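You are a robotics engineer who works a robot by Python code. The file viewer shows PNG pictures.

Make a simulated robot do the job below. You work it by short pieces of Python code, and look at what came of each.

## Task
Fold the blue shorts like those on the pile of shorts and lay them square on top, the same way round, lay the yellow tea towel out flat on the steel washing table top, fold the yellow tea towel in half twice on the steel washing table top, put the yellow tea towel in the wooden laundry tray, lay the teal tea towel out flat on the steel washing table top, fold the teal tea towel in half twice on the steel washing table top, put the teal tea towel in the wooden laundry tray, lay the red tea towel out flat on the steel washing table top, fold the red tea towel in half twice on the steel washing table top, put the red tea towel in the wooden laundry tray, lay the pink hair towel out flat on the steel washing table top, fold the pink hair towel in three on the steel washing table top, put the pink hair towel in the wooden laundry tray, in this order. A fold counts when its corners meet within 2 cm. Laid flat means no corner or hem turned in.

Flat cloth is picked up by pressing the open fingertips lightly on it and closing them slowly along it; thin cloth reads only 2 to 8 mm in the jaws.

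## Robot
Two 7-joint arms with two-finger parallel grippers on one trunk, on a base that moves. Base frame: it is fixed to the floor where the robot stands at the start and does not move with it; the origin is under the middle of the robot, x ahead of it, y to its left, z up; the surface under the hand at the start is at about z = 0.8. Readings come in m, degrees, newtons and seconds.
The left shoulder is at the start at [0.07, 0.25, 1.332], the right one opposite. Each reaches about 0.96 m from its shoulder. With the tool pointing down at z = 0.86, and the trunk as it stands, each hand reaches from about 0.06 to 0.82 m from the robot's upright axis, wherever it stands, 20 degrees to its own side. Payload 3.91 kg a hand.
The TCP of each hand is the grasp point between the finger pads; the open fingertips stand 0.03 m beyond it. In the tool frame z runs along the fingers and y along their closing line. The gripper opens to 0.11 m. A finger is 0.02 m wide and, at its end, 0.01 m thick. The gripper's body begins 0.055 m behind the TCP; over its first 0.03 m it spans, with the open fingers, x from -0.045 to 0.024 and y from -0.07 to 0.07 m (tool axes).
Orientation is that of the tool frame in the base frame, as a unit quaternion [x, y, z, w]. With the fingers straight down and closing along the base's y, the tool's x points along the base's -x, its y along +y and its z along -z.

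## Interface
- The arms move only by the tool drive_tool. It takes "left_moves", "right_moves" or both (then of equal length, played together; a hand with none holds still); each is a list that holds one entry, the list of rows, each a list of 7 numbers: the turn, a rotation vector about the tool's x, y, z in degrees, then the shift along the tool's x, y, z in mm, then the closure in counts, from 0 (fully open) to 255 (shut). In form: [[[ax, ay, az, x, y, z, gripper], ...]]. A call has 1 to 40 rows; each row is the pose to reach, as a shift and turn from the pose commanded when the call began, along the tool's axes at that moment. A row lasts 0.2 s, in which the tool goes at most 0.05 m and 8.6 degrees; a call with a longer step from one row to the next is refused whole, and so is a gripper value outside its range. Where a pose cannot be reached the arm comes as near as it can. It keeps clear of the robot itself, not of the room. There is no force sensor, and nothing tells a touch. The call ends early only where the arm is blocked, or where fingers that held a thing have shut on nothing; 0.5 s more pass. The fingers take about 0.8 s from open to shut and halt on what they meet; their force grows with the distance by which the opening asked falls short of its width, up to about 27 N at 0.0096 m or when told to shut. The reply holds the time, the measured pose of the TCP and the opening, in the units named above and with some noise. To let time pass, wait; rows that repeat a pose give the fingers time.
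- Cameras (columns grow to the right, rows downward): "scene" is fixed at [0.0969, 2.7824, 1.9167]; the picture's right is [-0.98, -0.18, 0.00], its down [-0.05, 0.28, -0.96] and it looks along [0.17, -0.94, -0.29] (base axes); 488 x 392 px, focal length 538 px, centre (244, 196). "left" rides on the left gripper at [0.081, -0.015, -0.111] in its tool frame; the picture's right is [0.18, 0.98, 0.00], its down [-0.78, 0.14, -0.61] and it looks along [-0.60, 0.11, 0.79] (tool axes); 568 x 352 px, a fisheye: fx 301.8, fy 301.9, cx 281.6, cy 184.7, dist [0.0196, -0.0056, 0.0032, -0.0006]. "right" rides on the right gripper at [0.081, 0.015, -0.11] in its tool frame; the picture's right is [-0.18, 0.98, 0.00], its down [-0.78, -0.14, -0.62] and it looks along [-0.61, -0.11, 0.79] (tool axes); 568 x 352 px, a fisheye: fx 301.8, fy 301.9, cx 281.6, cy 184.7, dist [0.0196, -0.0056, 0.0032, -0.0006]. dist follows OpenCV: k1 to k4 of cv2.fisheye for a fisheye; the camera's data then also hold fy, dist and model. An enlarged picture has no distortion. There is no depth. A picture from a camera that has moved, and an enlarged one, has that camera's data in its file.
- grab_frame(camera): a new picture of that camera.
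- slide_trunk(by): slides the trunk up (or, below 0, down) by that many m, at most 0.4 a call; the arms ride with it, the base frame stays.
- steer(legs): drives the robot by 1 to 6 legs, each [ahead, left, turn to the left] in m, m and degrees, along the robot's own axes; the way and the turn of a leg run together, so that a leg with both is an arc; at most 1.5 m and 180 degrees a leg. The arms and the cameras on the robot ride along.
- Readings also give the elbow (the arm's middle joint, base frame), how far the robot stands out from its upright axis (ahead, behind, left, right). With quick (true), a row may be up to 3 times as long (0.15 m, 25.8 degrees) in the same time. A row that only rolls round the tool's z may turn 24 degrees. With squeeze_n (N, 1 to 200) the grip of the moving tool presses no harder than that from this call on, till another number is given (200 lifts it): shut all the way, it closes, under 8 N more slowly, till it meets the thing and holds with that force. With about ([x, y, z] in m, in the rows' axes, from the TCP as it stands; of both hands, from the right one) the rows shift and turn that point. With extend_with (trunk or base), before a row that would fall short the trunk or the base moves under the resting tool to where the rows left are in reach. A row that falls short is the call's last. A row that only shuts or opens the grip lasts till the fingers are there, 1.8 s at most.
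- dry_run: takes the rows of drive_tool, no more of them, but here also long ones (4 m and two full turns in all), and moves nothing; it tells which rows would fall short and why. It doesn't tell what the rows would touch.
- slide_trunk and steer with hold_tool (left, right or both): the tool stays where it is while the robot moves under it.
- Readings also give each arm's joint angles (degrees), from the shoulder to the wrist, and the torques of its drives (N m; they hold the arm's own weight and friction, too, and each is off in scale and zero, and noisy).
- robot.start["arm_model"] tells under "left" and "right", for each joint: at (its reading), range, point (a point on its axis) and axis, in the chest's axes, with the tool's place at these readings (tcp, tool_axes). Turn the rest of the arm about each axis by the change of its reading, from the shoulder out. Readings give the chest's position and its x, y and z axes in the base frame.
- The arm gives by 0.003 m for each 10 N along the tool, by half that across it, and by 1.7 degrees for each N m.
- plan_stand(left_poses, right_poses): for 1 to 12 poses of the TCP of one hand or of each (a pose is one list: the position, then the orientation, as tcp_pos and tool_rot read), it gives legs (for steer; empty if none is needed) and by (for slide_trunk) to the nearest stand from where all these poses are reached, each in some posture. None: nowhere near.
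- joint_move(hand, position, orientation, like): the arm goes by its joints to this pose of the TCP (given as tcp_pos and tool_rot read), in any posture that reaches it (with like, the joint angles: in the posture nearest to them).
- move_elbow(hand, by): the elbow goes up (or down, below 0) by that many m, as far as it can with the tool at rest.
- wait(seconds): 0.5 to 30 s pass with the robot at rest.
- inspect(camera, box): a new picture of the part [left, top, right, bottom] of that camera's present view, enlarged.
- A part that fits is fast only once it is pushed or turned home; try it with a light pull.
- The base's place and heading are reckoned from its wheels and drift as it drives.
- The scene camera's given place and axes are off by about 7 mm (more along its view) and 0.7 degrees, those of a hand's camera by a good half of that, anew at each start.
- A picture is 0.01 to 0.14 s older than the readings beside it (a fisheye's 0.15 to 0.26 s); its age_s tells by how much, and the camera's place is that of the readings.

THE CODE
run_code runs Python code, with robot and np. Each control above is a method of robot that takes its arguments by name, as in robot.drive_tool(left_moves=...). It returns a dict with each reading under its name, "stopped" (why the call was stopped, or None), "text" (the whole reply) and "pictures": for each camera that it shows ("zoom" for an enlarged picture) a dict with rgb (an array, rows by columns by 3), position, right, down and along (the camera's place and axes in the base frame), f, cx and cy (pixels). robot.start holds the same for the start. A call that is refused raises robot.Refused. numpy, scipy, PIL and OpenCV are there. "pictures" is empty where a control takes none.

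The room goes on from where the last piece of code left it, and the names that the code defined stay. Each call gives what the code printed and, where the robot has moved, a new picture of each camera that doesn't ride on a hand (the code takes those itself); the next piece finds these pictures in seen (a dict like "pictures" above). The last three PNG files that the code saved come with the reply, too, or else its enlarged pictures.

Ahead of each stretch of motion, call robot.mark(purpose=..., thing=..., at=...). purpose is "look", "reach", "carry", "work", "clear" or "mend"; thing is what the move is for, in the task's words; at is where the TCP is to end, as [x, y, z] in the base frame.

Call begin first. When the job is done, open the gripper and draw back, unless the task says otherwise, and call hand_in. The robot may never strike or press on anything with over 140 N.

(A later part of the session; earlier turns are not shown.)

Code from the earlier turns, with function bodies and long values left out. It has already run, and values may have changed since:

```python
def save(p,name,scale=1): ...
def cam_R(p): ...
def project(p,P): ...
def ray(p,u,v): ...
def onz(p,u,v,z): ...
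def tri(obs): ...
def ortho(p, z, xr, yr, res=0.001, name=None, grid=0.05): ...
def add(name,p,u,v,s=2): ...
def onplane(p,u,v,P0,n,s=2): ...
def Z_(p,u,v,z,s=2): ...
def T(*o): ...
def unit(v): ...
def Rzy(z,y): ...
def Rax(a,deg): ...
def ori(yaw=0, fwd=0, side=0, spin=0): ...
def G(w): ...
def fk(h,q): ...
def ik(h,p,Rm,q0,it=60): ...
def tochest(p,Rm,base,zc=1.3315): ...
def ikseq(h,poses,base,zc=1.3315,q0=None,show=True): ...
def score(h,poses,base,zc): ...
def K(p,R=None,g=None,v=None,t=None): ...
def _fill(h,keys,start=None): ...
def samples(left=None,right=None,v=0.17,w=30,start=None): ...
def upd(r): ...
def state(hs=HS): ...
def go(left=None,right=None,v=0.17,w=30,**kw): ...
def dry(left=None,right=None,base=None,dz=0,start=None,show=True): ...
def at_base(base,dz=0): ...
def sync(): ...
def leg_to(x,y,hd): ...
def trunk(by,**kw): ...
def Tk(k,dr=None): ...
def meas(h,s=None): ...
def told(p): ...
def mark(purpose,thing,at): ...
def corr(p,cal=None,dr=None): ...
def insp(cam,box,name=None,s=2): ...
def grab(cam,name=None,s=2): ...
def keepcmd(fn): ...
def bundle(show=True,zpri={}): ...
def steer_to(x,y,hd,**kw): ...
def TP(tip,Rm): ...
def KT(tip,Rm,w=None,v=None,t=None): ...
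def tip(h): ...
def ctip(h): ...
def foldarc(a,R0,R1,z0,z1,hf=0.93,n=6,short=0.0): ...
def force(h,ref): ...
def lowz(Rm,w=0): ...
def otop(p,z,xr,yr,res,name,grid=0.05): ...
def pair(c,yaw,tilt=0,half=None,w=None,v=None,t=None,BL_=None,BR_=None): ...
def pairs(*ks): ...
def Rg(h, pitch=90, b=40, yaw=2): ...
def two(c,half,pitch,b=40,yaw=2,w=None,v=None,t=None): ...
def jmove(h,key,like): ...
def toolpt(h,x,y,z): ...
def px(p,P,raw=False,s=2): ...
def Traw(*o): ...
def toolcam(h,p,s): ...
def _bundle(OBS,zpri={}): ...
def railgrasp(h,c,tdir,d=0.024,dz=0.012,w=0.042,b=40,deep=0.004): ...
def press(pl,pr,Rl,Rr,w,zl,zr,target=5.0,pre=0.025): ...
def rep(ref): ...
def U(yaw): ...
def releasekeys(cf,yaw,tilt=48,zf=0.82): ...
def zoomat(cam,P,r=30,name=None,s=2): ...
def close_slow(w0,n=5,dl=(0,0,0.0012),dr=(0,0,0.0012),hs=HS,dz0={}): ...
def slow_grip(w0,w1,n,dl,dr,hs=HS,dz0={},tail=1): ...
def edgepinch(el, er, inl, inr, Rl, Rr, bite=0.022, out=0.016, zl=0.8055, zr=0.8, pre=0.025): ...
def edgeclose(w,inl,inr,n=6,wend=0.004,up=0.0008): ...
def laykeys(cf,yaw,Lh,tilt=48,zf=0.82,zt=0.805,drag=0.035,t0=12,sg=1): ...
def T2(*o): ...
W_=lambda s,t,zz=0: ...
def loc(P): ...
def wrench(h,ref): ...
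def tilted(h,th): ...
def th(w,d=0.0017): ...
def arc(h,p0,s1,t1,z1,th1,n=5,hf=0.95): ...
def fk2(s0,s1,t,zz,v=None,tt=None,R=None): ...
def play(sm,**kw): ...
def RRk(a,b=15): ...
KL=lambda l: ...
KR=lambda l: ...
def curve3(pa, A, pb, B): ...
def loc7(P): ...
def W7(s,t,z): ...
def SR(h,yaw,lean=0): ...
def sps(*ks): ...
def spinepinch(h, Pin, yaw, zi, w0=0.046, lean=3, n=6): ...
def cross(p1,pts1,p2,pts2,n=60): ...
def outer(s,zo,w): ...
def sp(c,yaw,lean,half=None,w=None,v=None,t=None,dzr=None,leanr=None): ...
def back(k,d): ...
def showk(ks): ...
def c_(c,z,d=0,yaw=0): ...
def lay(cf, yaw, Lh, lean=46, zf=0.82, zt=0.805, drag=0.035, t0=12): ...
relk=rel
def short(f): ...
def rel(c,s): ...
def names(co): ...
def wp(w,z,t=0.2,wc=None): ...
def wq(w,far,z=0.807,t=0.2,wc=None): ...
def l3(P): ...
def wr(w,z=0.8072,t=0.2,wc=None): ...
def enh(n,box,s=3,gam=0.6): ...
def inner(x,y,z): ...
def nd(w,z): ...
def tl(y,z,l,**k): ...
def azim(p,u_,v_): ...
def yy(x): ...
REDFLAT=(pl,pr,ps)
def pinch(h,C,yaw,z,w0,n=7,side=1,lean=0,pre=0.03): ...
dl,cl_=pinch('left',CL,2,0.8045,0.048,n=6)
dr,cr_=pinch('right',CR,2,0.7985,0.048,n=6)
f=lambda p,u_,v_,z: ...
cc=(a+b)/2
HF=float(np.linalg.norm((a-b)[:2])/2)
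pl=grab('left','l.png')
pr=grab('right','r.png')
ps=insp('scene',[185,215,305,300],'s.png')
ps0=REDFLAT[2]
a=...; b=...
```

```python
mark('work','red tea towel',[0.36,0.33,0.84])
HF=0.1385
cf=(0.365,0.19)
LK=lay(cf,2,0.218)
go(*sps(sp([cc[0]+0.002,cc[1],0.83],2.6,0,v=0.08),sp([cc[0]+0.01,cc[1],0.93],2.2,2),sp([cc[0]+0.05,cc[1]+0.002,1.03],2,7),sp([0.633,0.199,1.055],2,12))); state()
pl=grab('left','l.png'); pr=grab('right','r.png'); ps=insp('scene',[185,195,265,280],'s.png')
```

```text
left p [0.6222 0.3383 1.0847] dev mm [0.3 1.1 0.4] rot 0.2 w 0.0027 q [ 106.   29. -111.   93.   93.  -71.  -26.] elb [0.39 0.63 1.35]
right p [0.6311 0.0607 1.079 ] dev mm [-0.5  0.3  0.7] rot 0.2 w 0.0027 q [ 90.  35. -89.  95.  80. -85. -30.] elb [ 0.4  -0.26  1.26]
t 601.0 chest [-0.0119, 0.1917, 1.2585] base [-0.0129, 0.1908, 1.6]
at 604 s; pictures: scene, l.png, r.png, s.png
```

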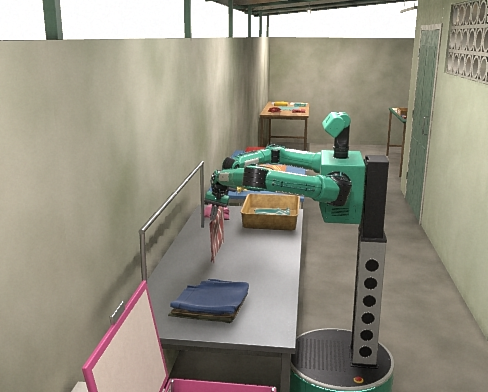

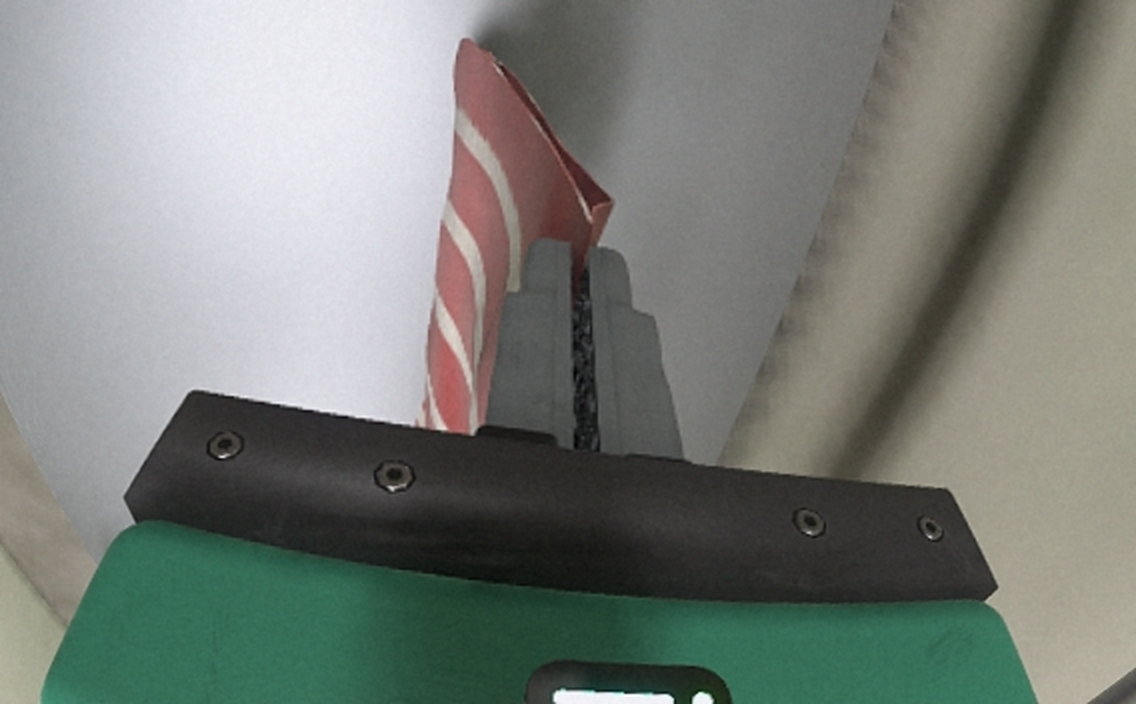

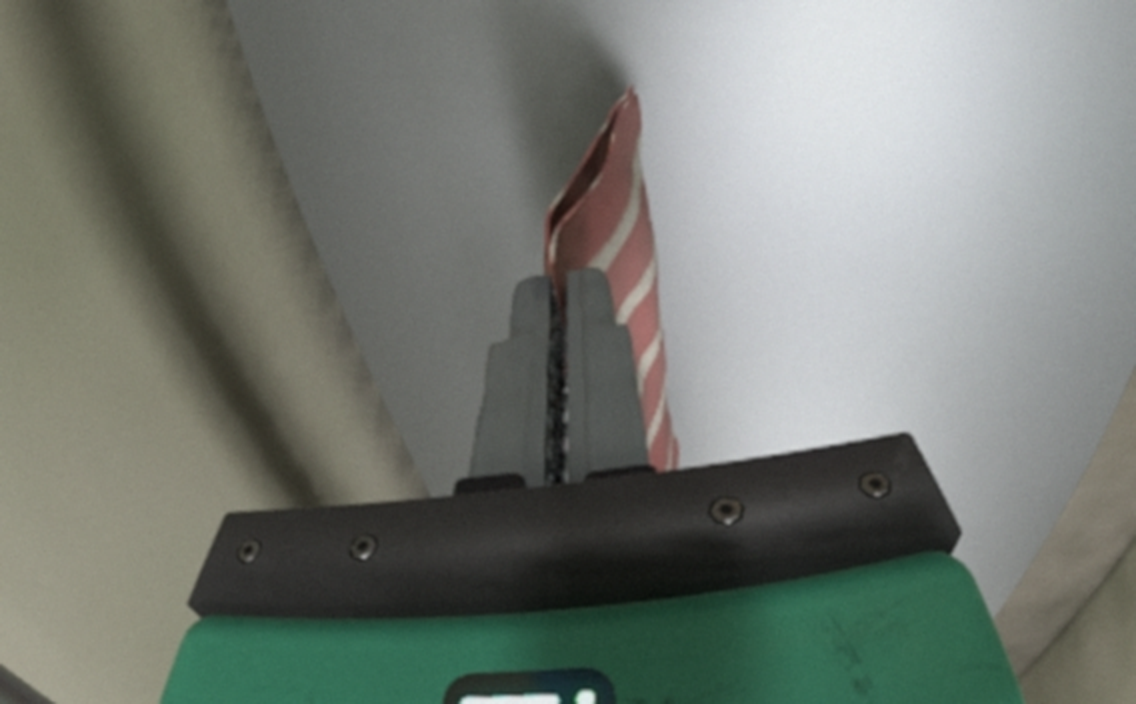

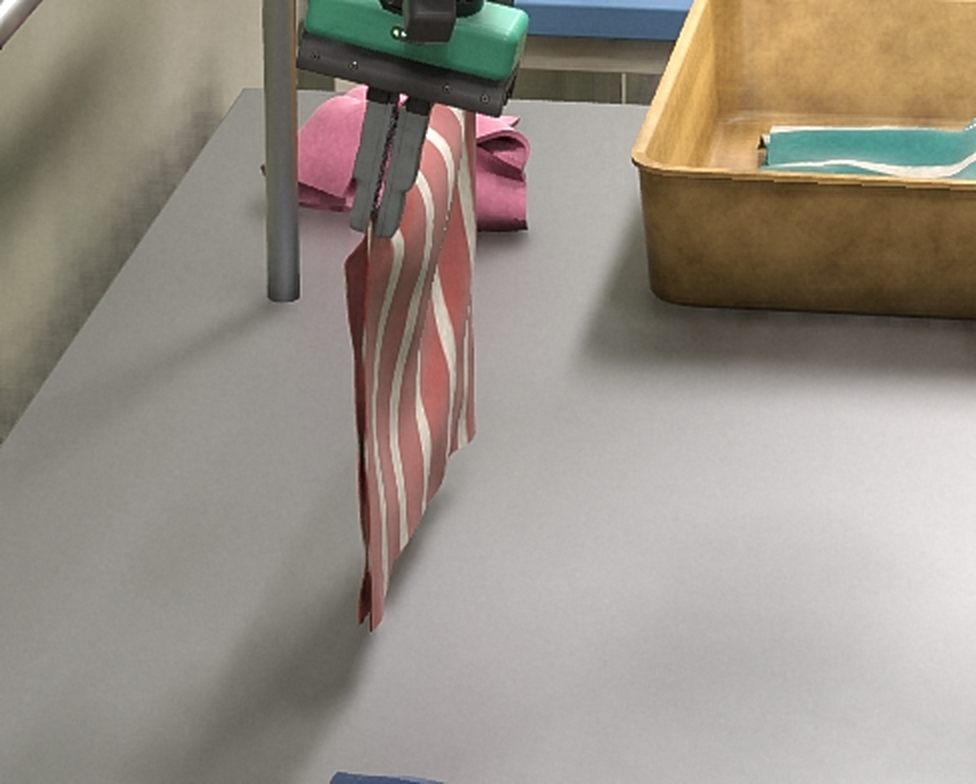

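```python
pz=insp('left',[215,10,335,150],'z.png'); pz2=insp('right',[250,30,350,150],'z2.png'); ps=insp('scene',[205,228,235,268],'s.png')
```

```text
at 604 s; pictures: z.png, z2.png, s.png
```

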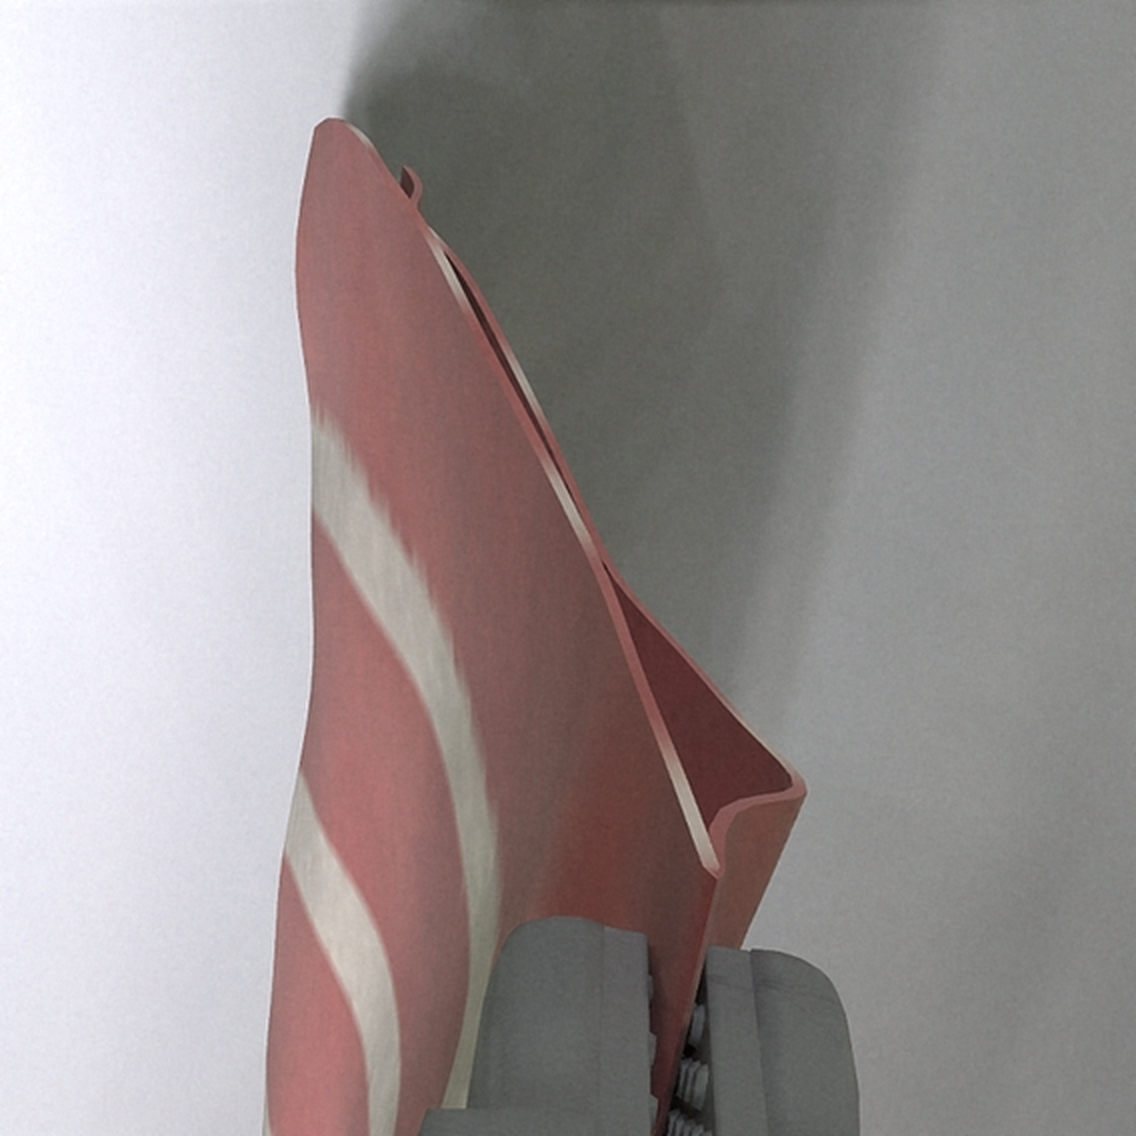

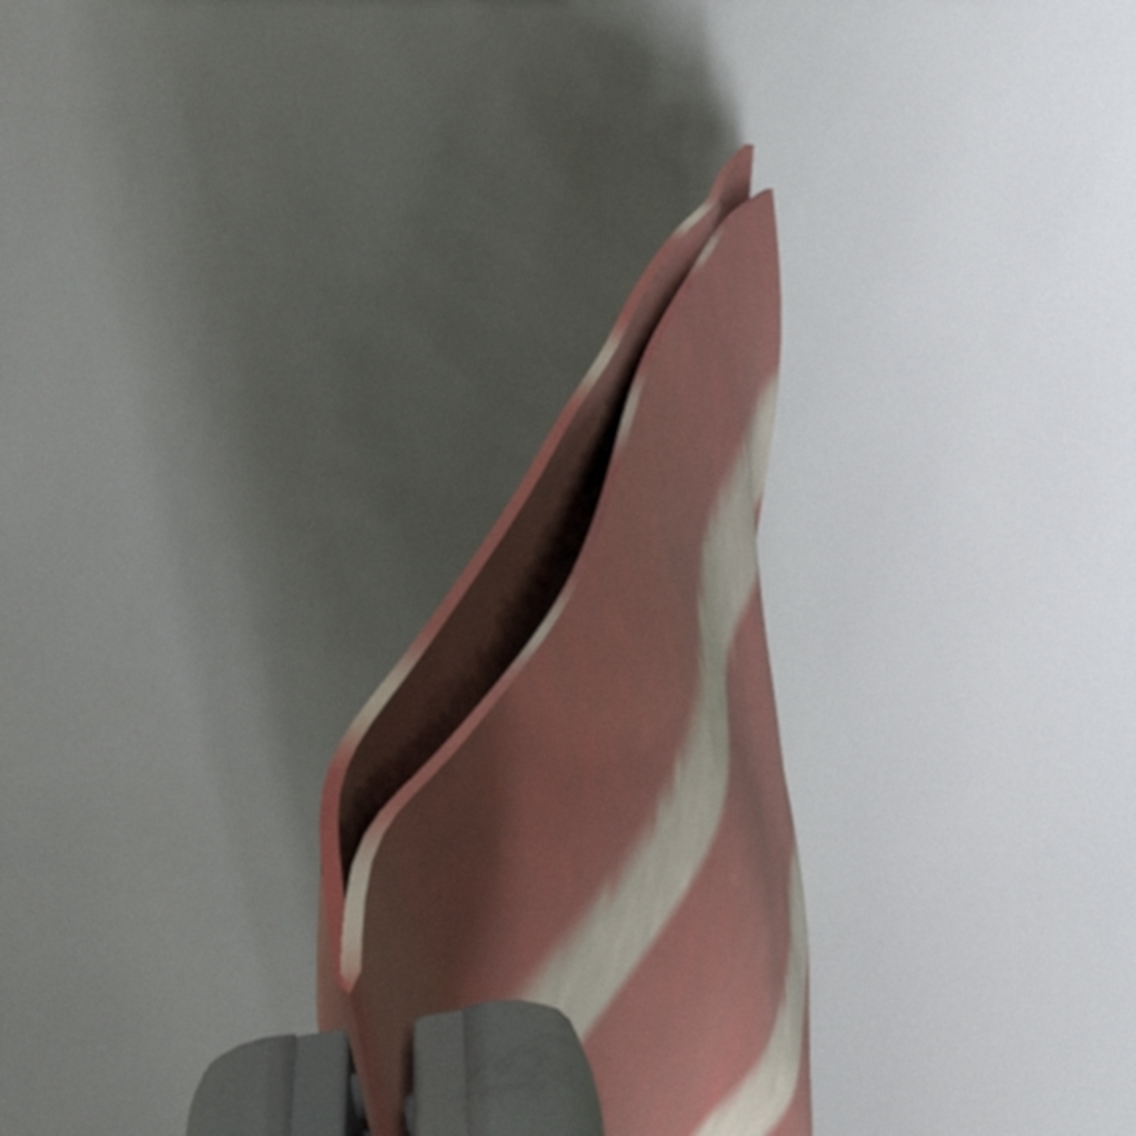

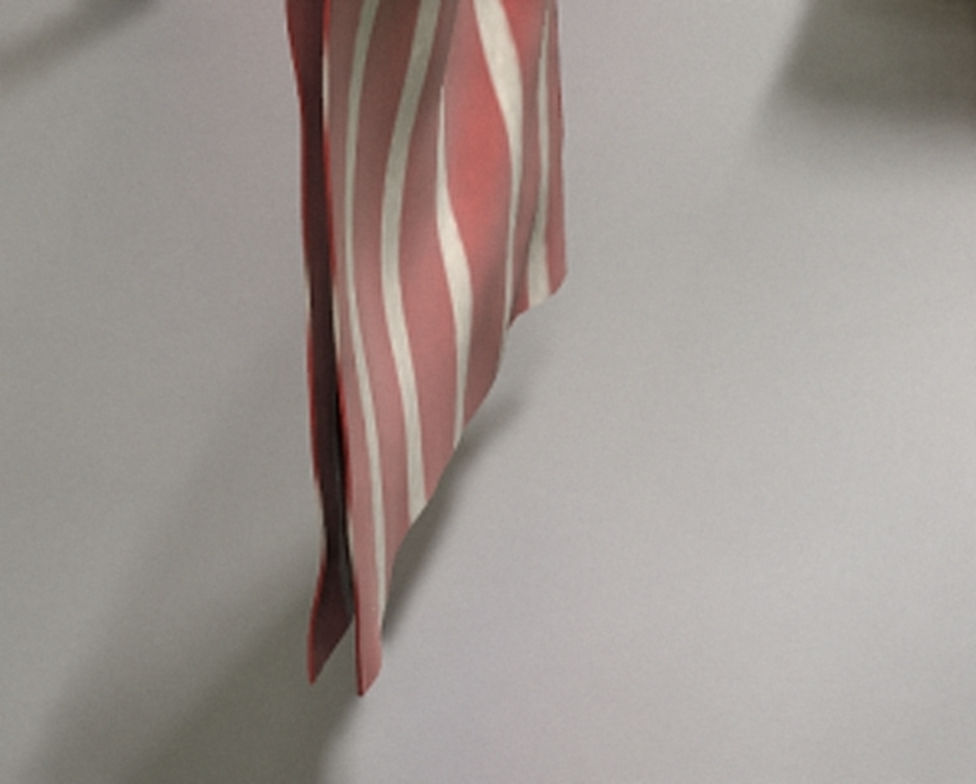

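```python
cf=(0.357,0.19)
LK=lay(cf,2,0.226)
for k in LK: print((k[0]['p']+0.03*k[0]['R'][:,2]).round(3))
go(*sps(*LK[1:])); state()
pl=grab('left','l.png'); pr=grab('right','r.png'); ps=insp('scene',[200,225,300,290],'s.png')
```

```text
[0.628 0.338 1.051]
[0.603 0.337 1.021]
[0.558 0.336 0.996]
[0.467 0.332 0.908]
[0.38  0.329 0.834]
[0.352 0.328 0.82 ]
left p [0.3318 0.3283 0.8405] dev mm [ 1.2  0.6 -0.3] rot 0.3 w 0.0027 q [  63.   30. -127.  132.   -3.  -98.   31.] elb [0.35 0.64 1.09]
right p [0.3403 0.0517 0.8353] dev mm [0.1 0.9 0.5] rot 0.1 w 0.0027 q [  54.   41. -118.  133.  -11.  -93.   21.] elb [ 0.32 -0.3   1.07]
t 608.1 chest [-0.0137, 0.1917, 1.2584] base [-0.0129, 0.1907, 1.6]
at 608 s; pictures: scene, l.png, r.png, s.png
```

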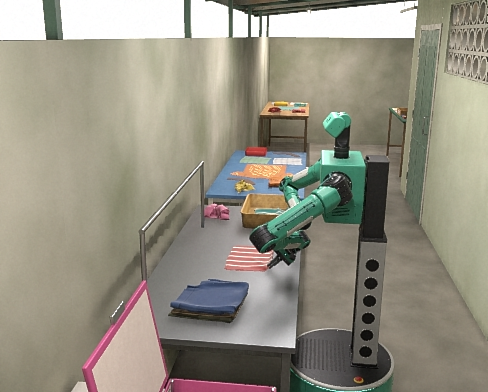

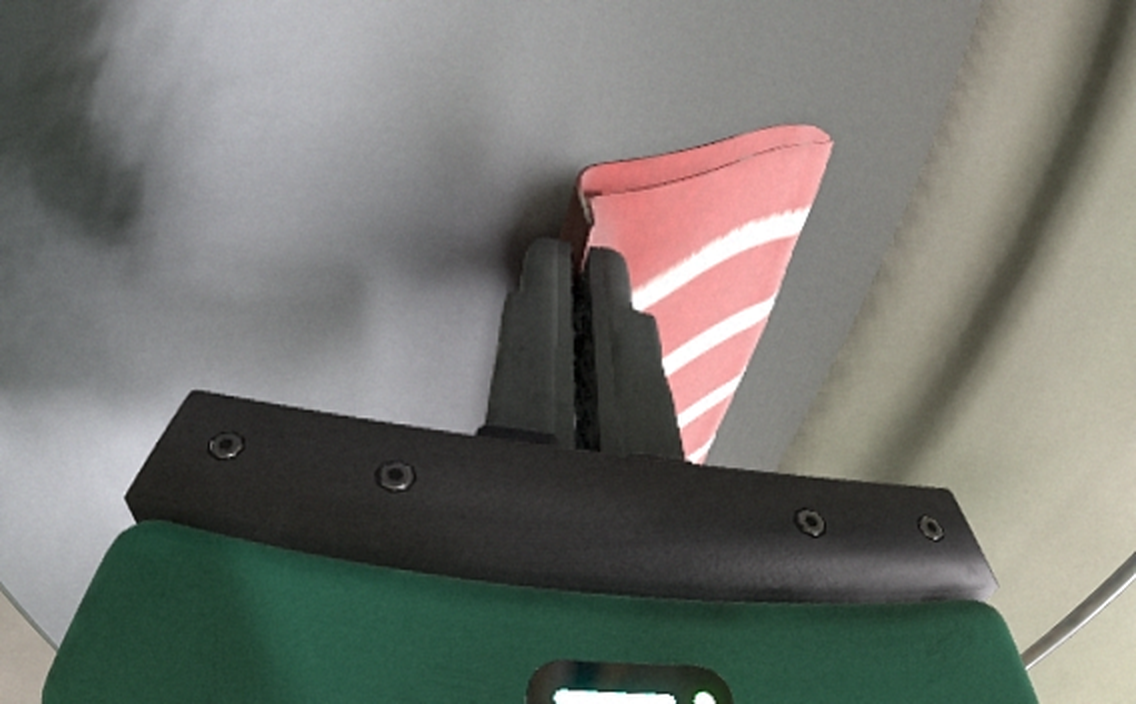

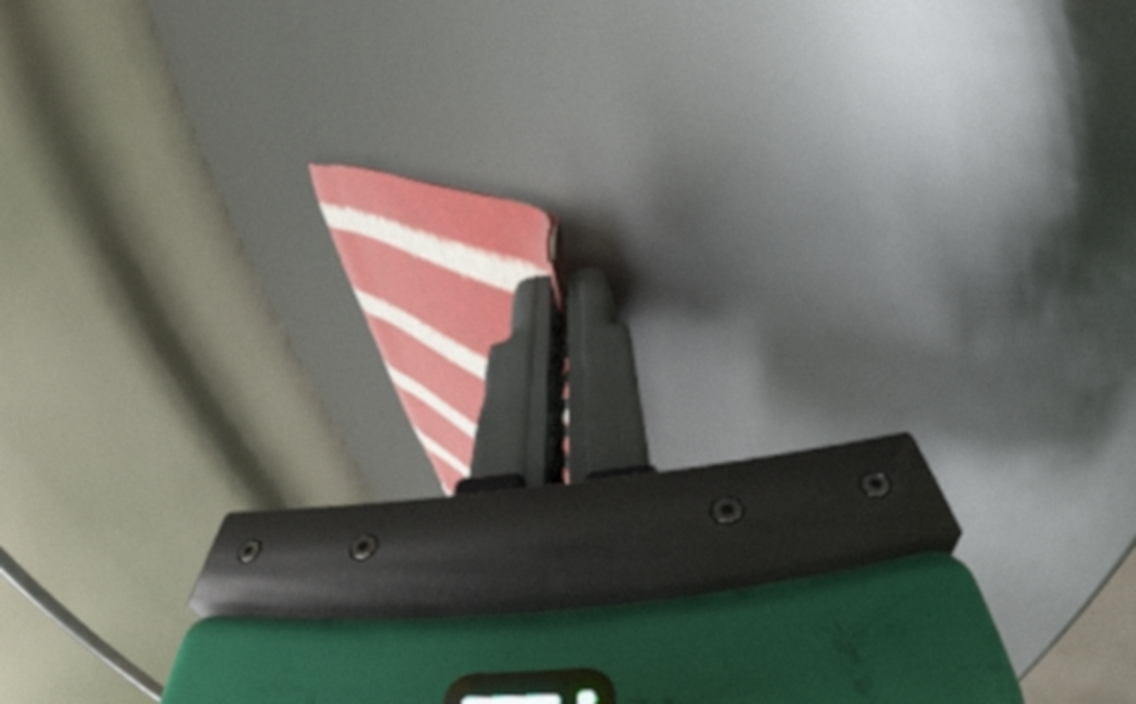

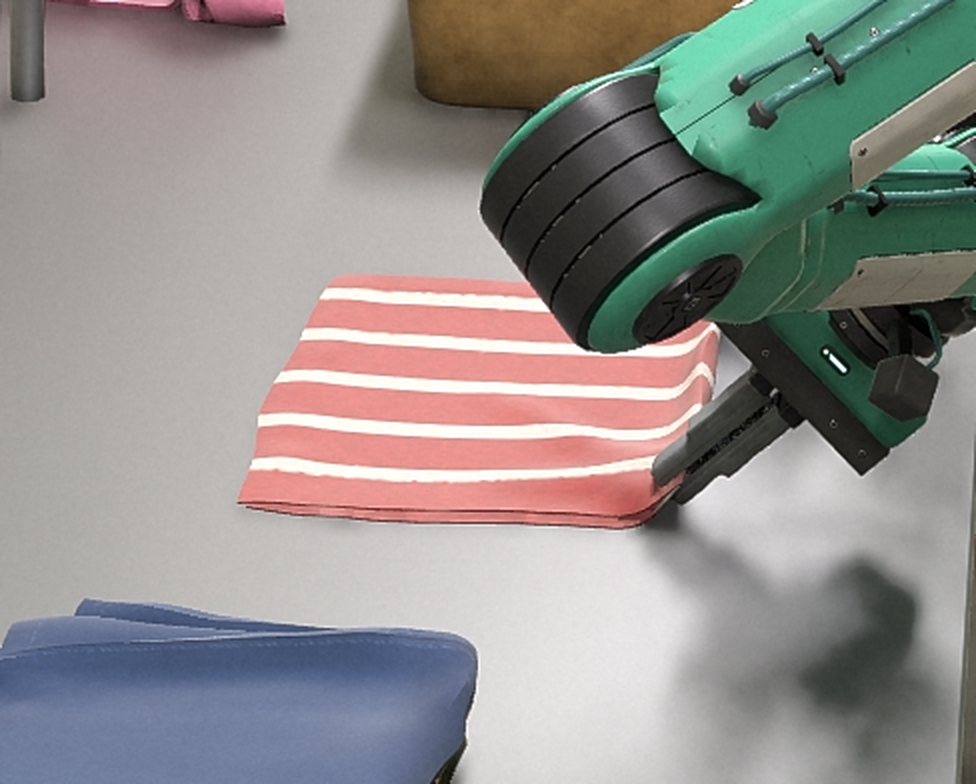

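```python
pz=insp('left',[370,45,430,105],'z.png'); pz2=insp('right',[140,60,200,120],'z2.png')
otop(pl,0.808,(0.3,0.64),(0.02,0.40),0.0004,'o.png',0.02)
```

```text
at 608 s; pictures: z.png, z2.png, o.png
```

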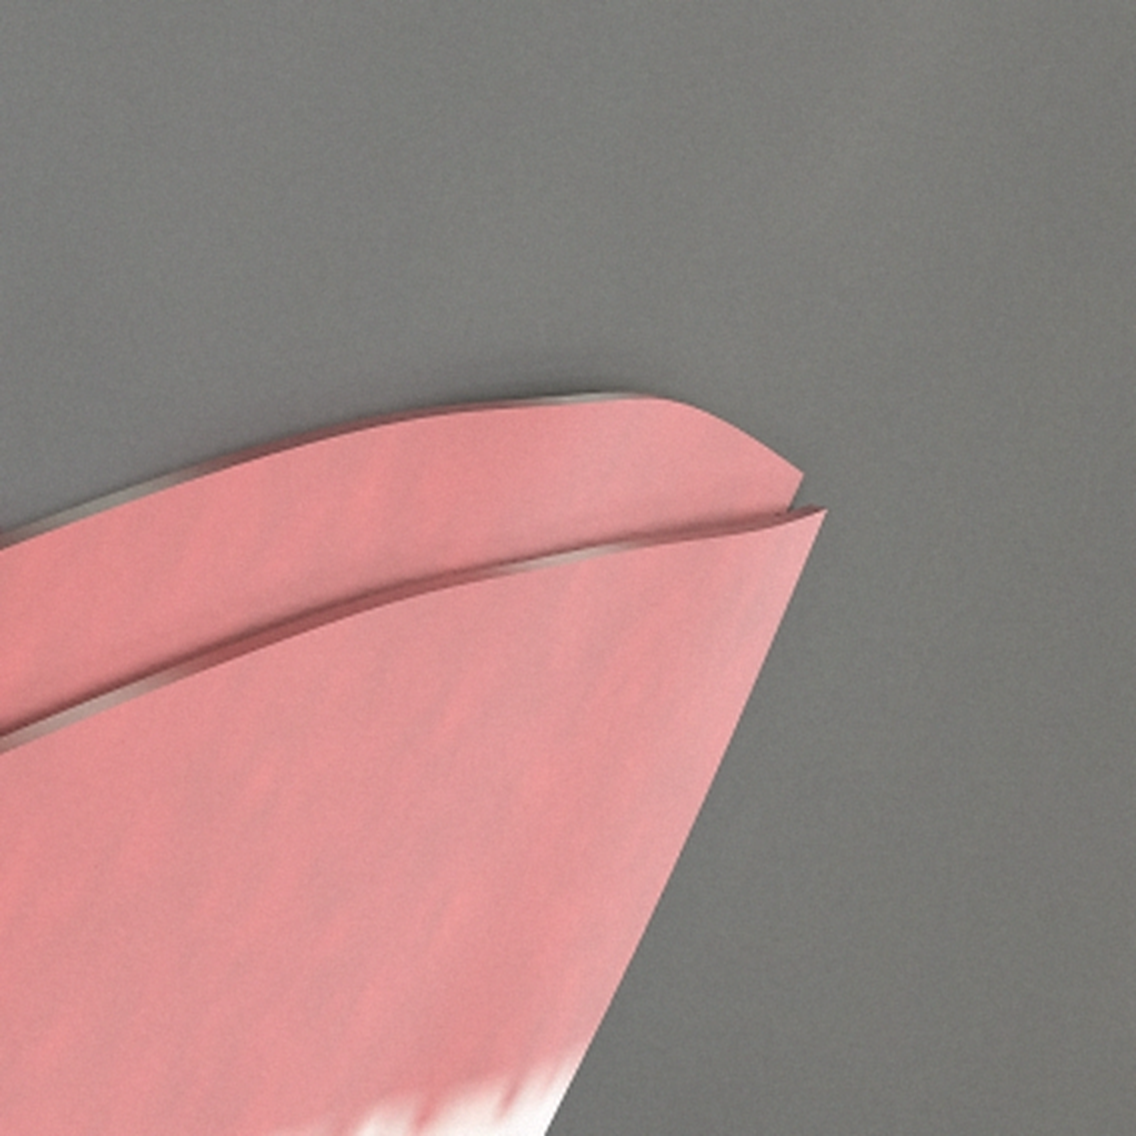

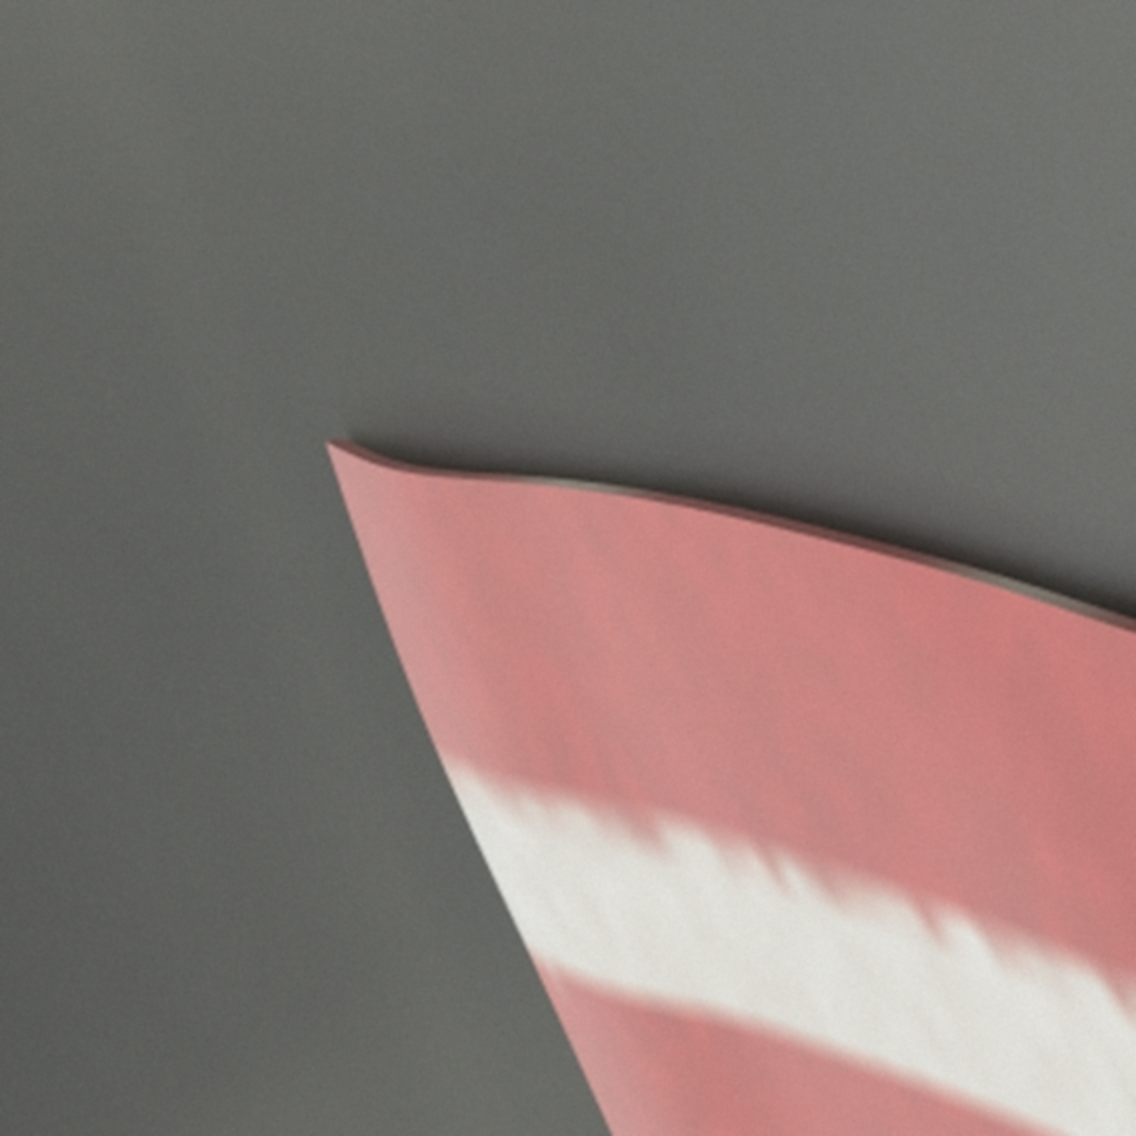

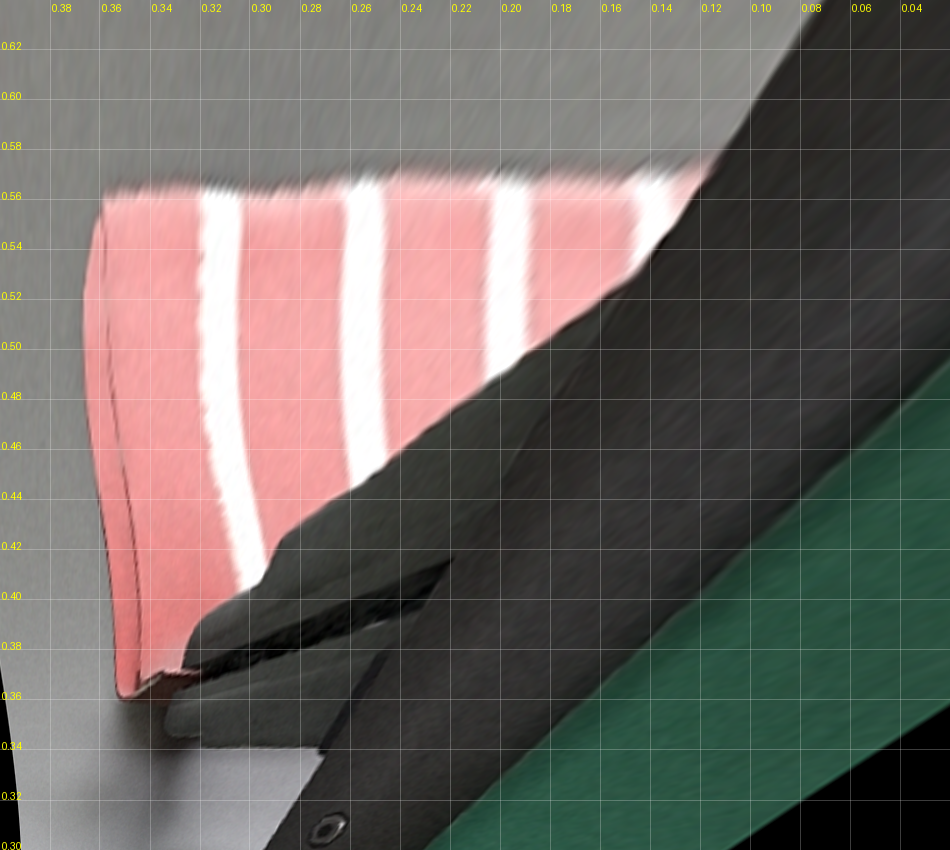

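```python
mark('clear','red tea towel',[0.55,0.2,0.955])
Yc=0.197
ks=relk(cf,2)+[sp([0.365,Yc-0.005,0.885],2,24,w=0.04),sp([0.45,Yc,0.925],-25,6,half=0.125,w=0.055),sp([0.465,Yc,0.93],-58,0,half=0.105,w=0.064),sp([0.455,Yc,0.925],-88,0,half=0.088,w=0.064)]
r=dry(*sps(*ks))
if 'every row' in r['text']:
    go(*sps(*ks),w=38); state()
    pl=grab('left','l.png'); pr=grab('right','r.png'); ps=insp('scene',[200,225,300,290],'s.png')
```

```text
26 rows: every row is in reach
left p [0.5445 0.2011 0.9541] dev mm [ 1.5  1.1 -0.9] rot 0.1 w 0.0624 q [  88.   14. -104.   89.   88.  -76. -104.] elb [0.44 0.53 1.24]
right p [0.3674 0.1944 0.9492] dev mm [0.4 0.4 0.2] rot 0.3 w 0.0632 q [ 63.  22. -84. 120.  66. -99.  96.] elb [ 0.4  -0.18  1.09]
t 613.2 chest [-0.012, 0.1915, 1.2593] base [-0.0129, 0.1908, 1.6]
at 613 s; pictures: scene, l.png, r.png, s.png
```

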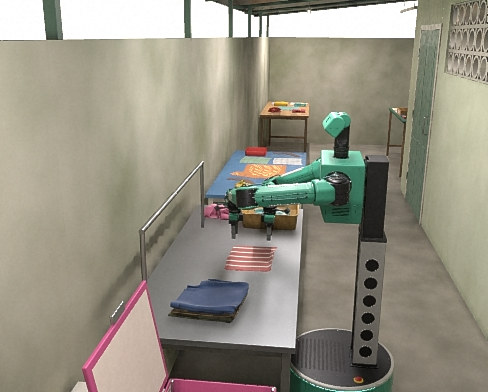

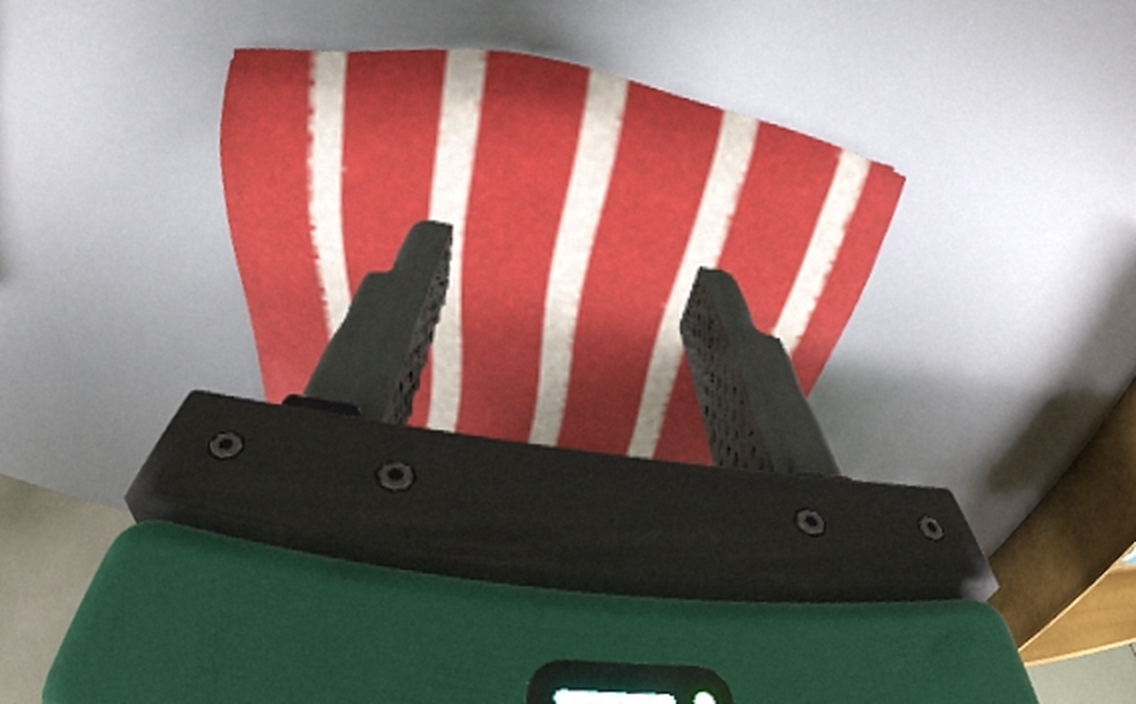

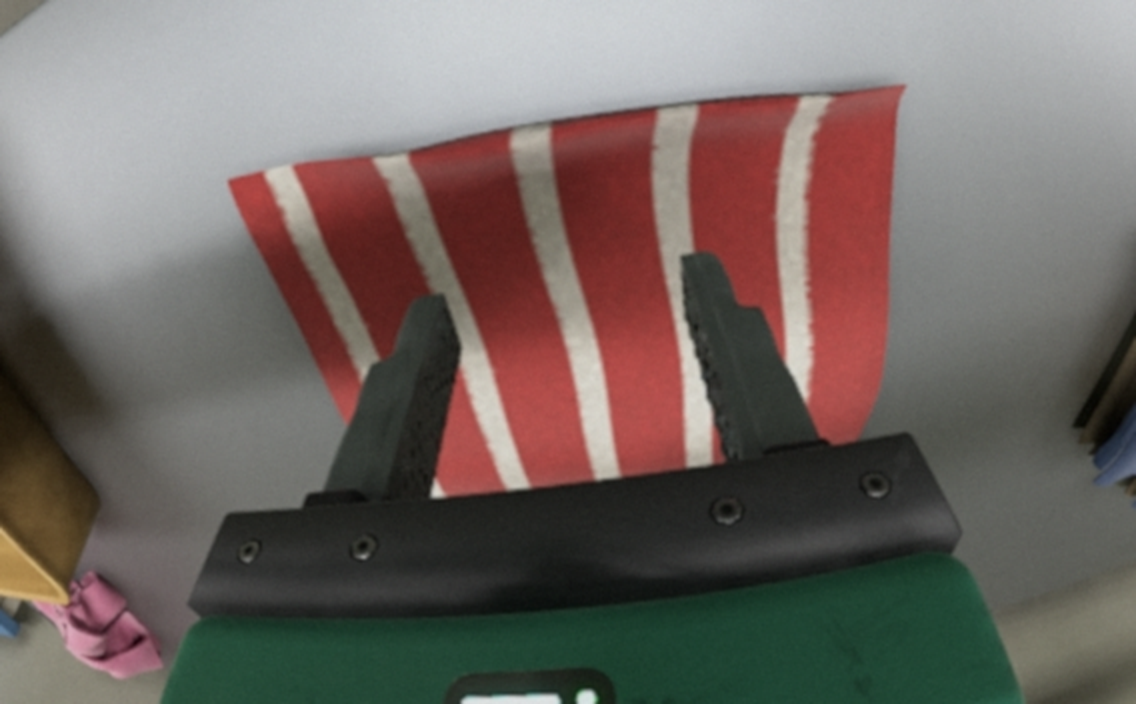

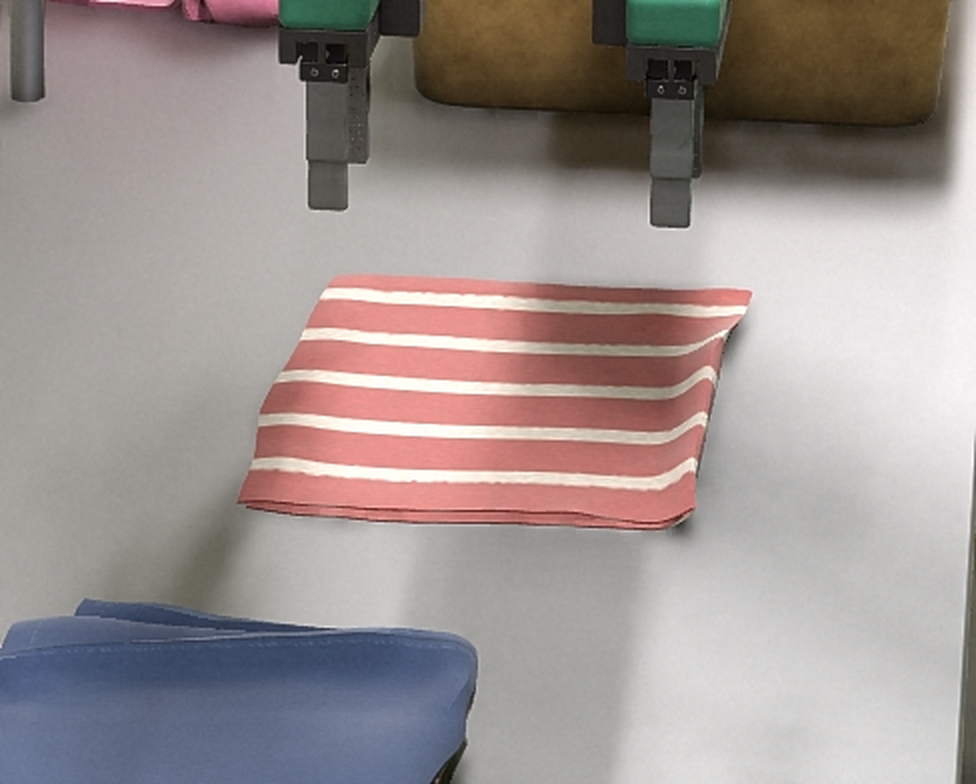

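```python
pz=insp('left',[95,10,155,70],'z.png'); pz2=insp('left',[410,60,470,120],'z2.png')
otop(pl,0.8085,(0.3,0.62),(0.0,0.40),0.0004,'o.png',0.02)
F1=(pl,pr,ps)
```

```text
at 613 s; pictures: z.png, z2.png, o.png
```

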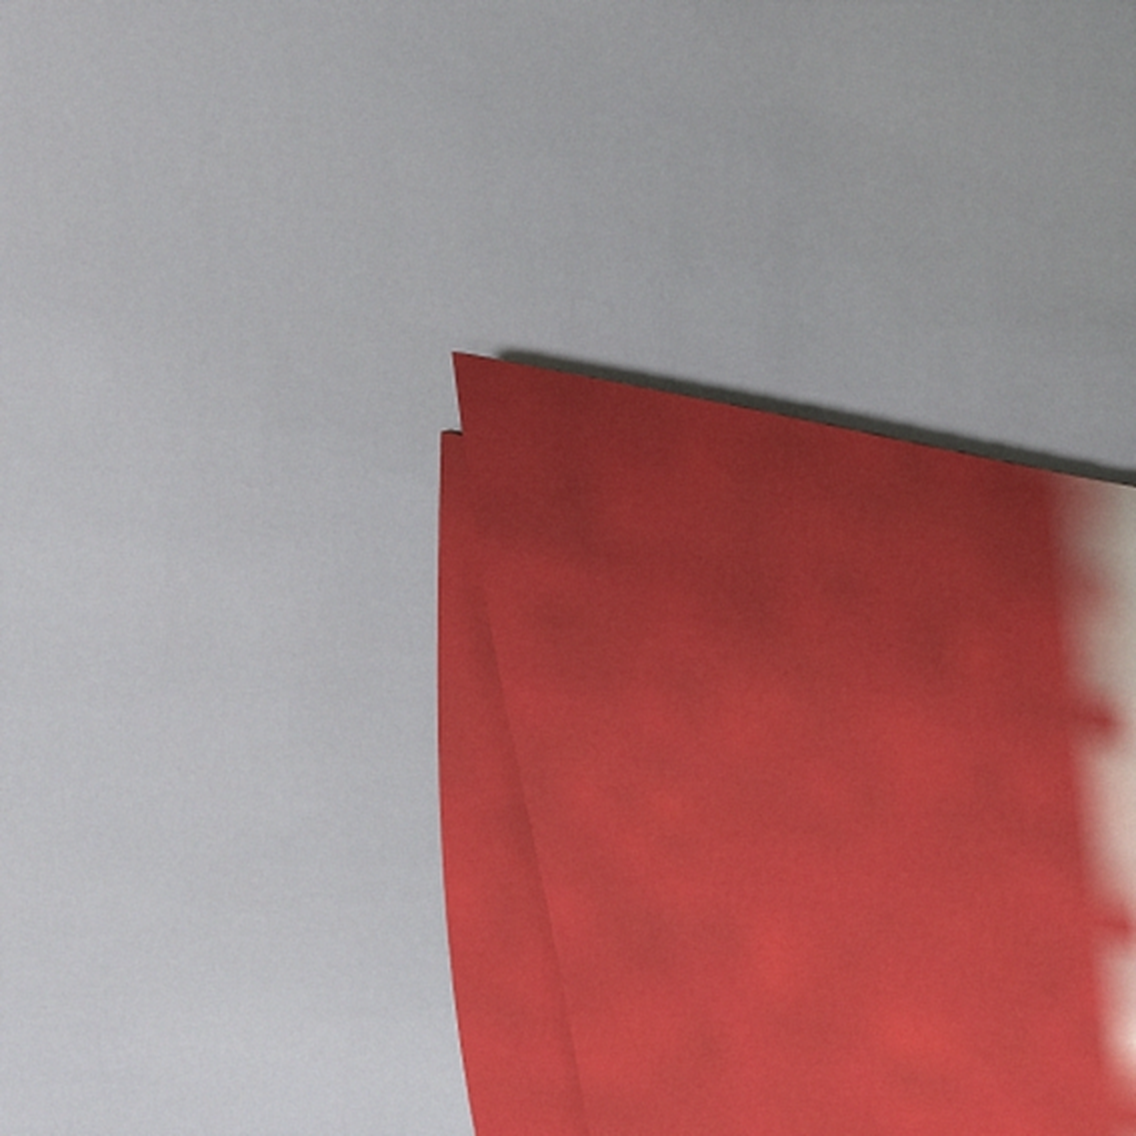

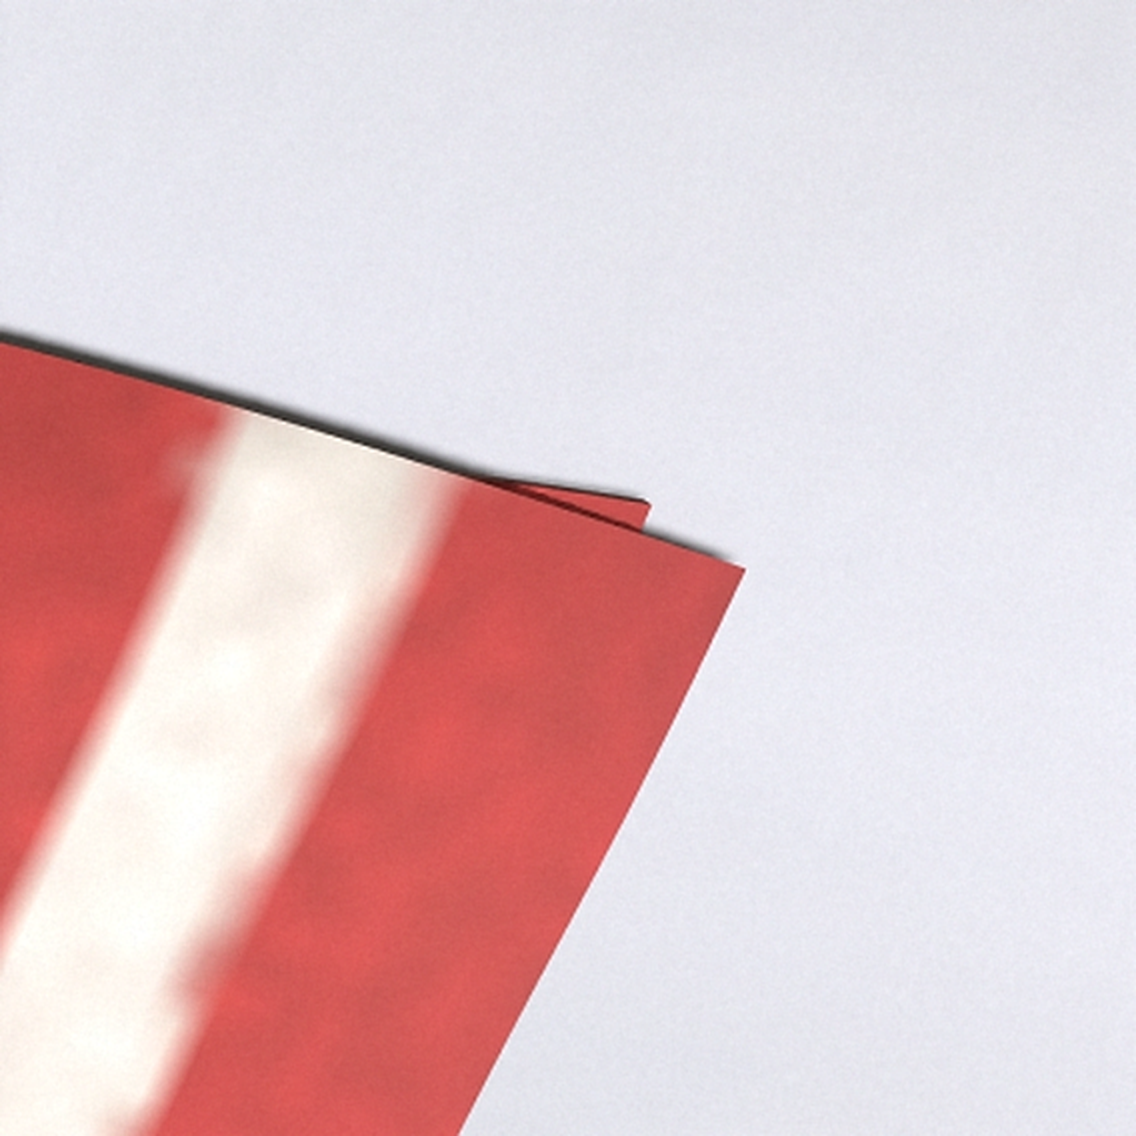

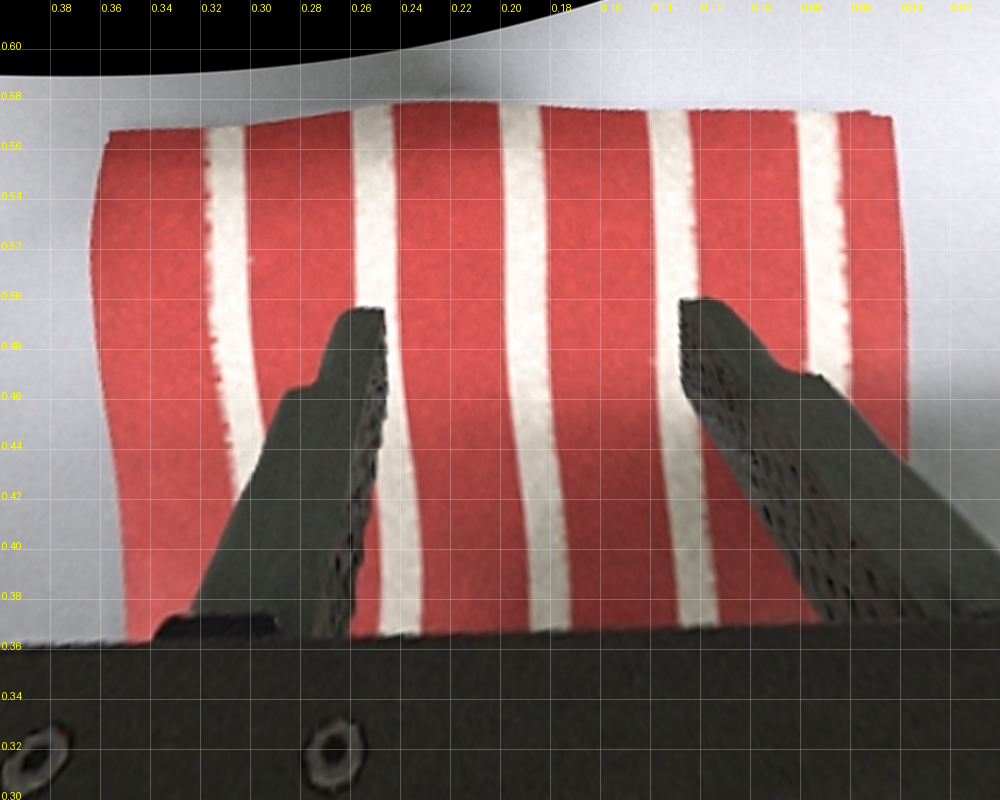

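```python
otop(pr,0.8025,(0.3,0.62),(0.0,0.40),0.0004,'o2.png',0.02)
print(T((pr,906,85),(ps,695,510)),T((pr,228,181),(ps,752,292)),T((pr,531,126),(ps,712,371)))
```

```text
(array([0.3433, 0.3505, 0.8109]), [0.0055, 0.0055]) (array([0.3469, 0.0283, 0.8006]), [0.0047, 0.0047]) (array([0.3509, 0.1829, 0.8157]), [0.0073, 0.0073])
at 613 s; pictures: o2.png
```

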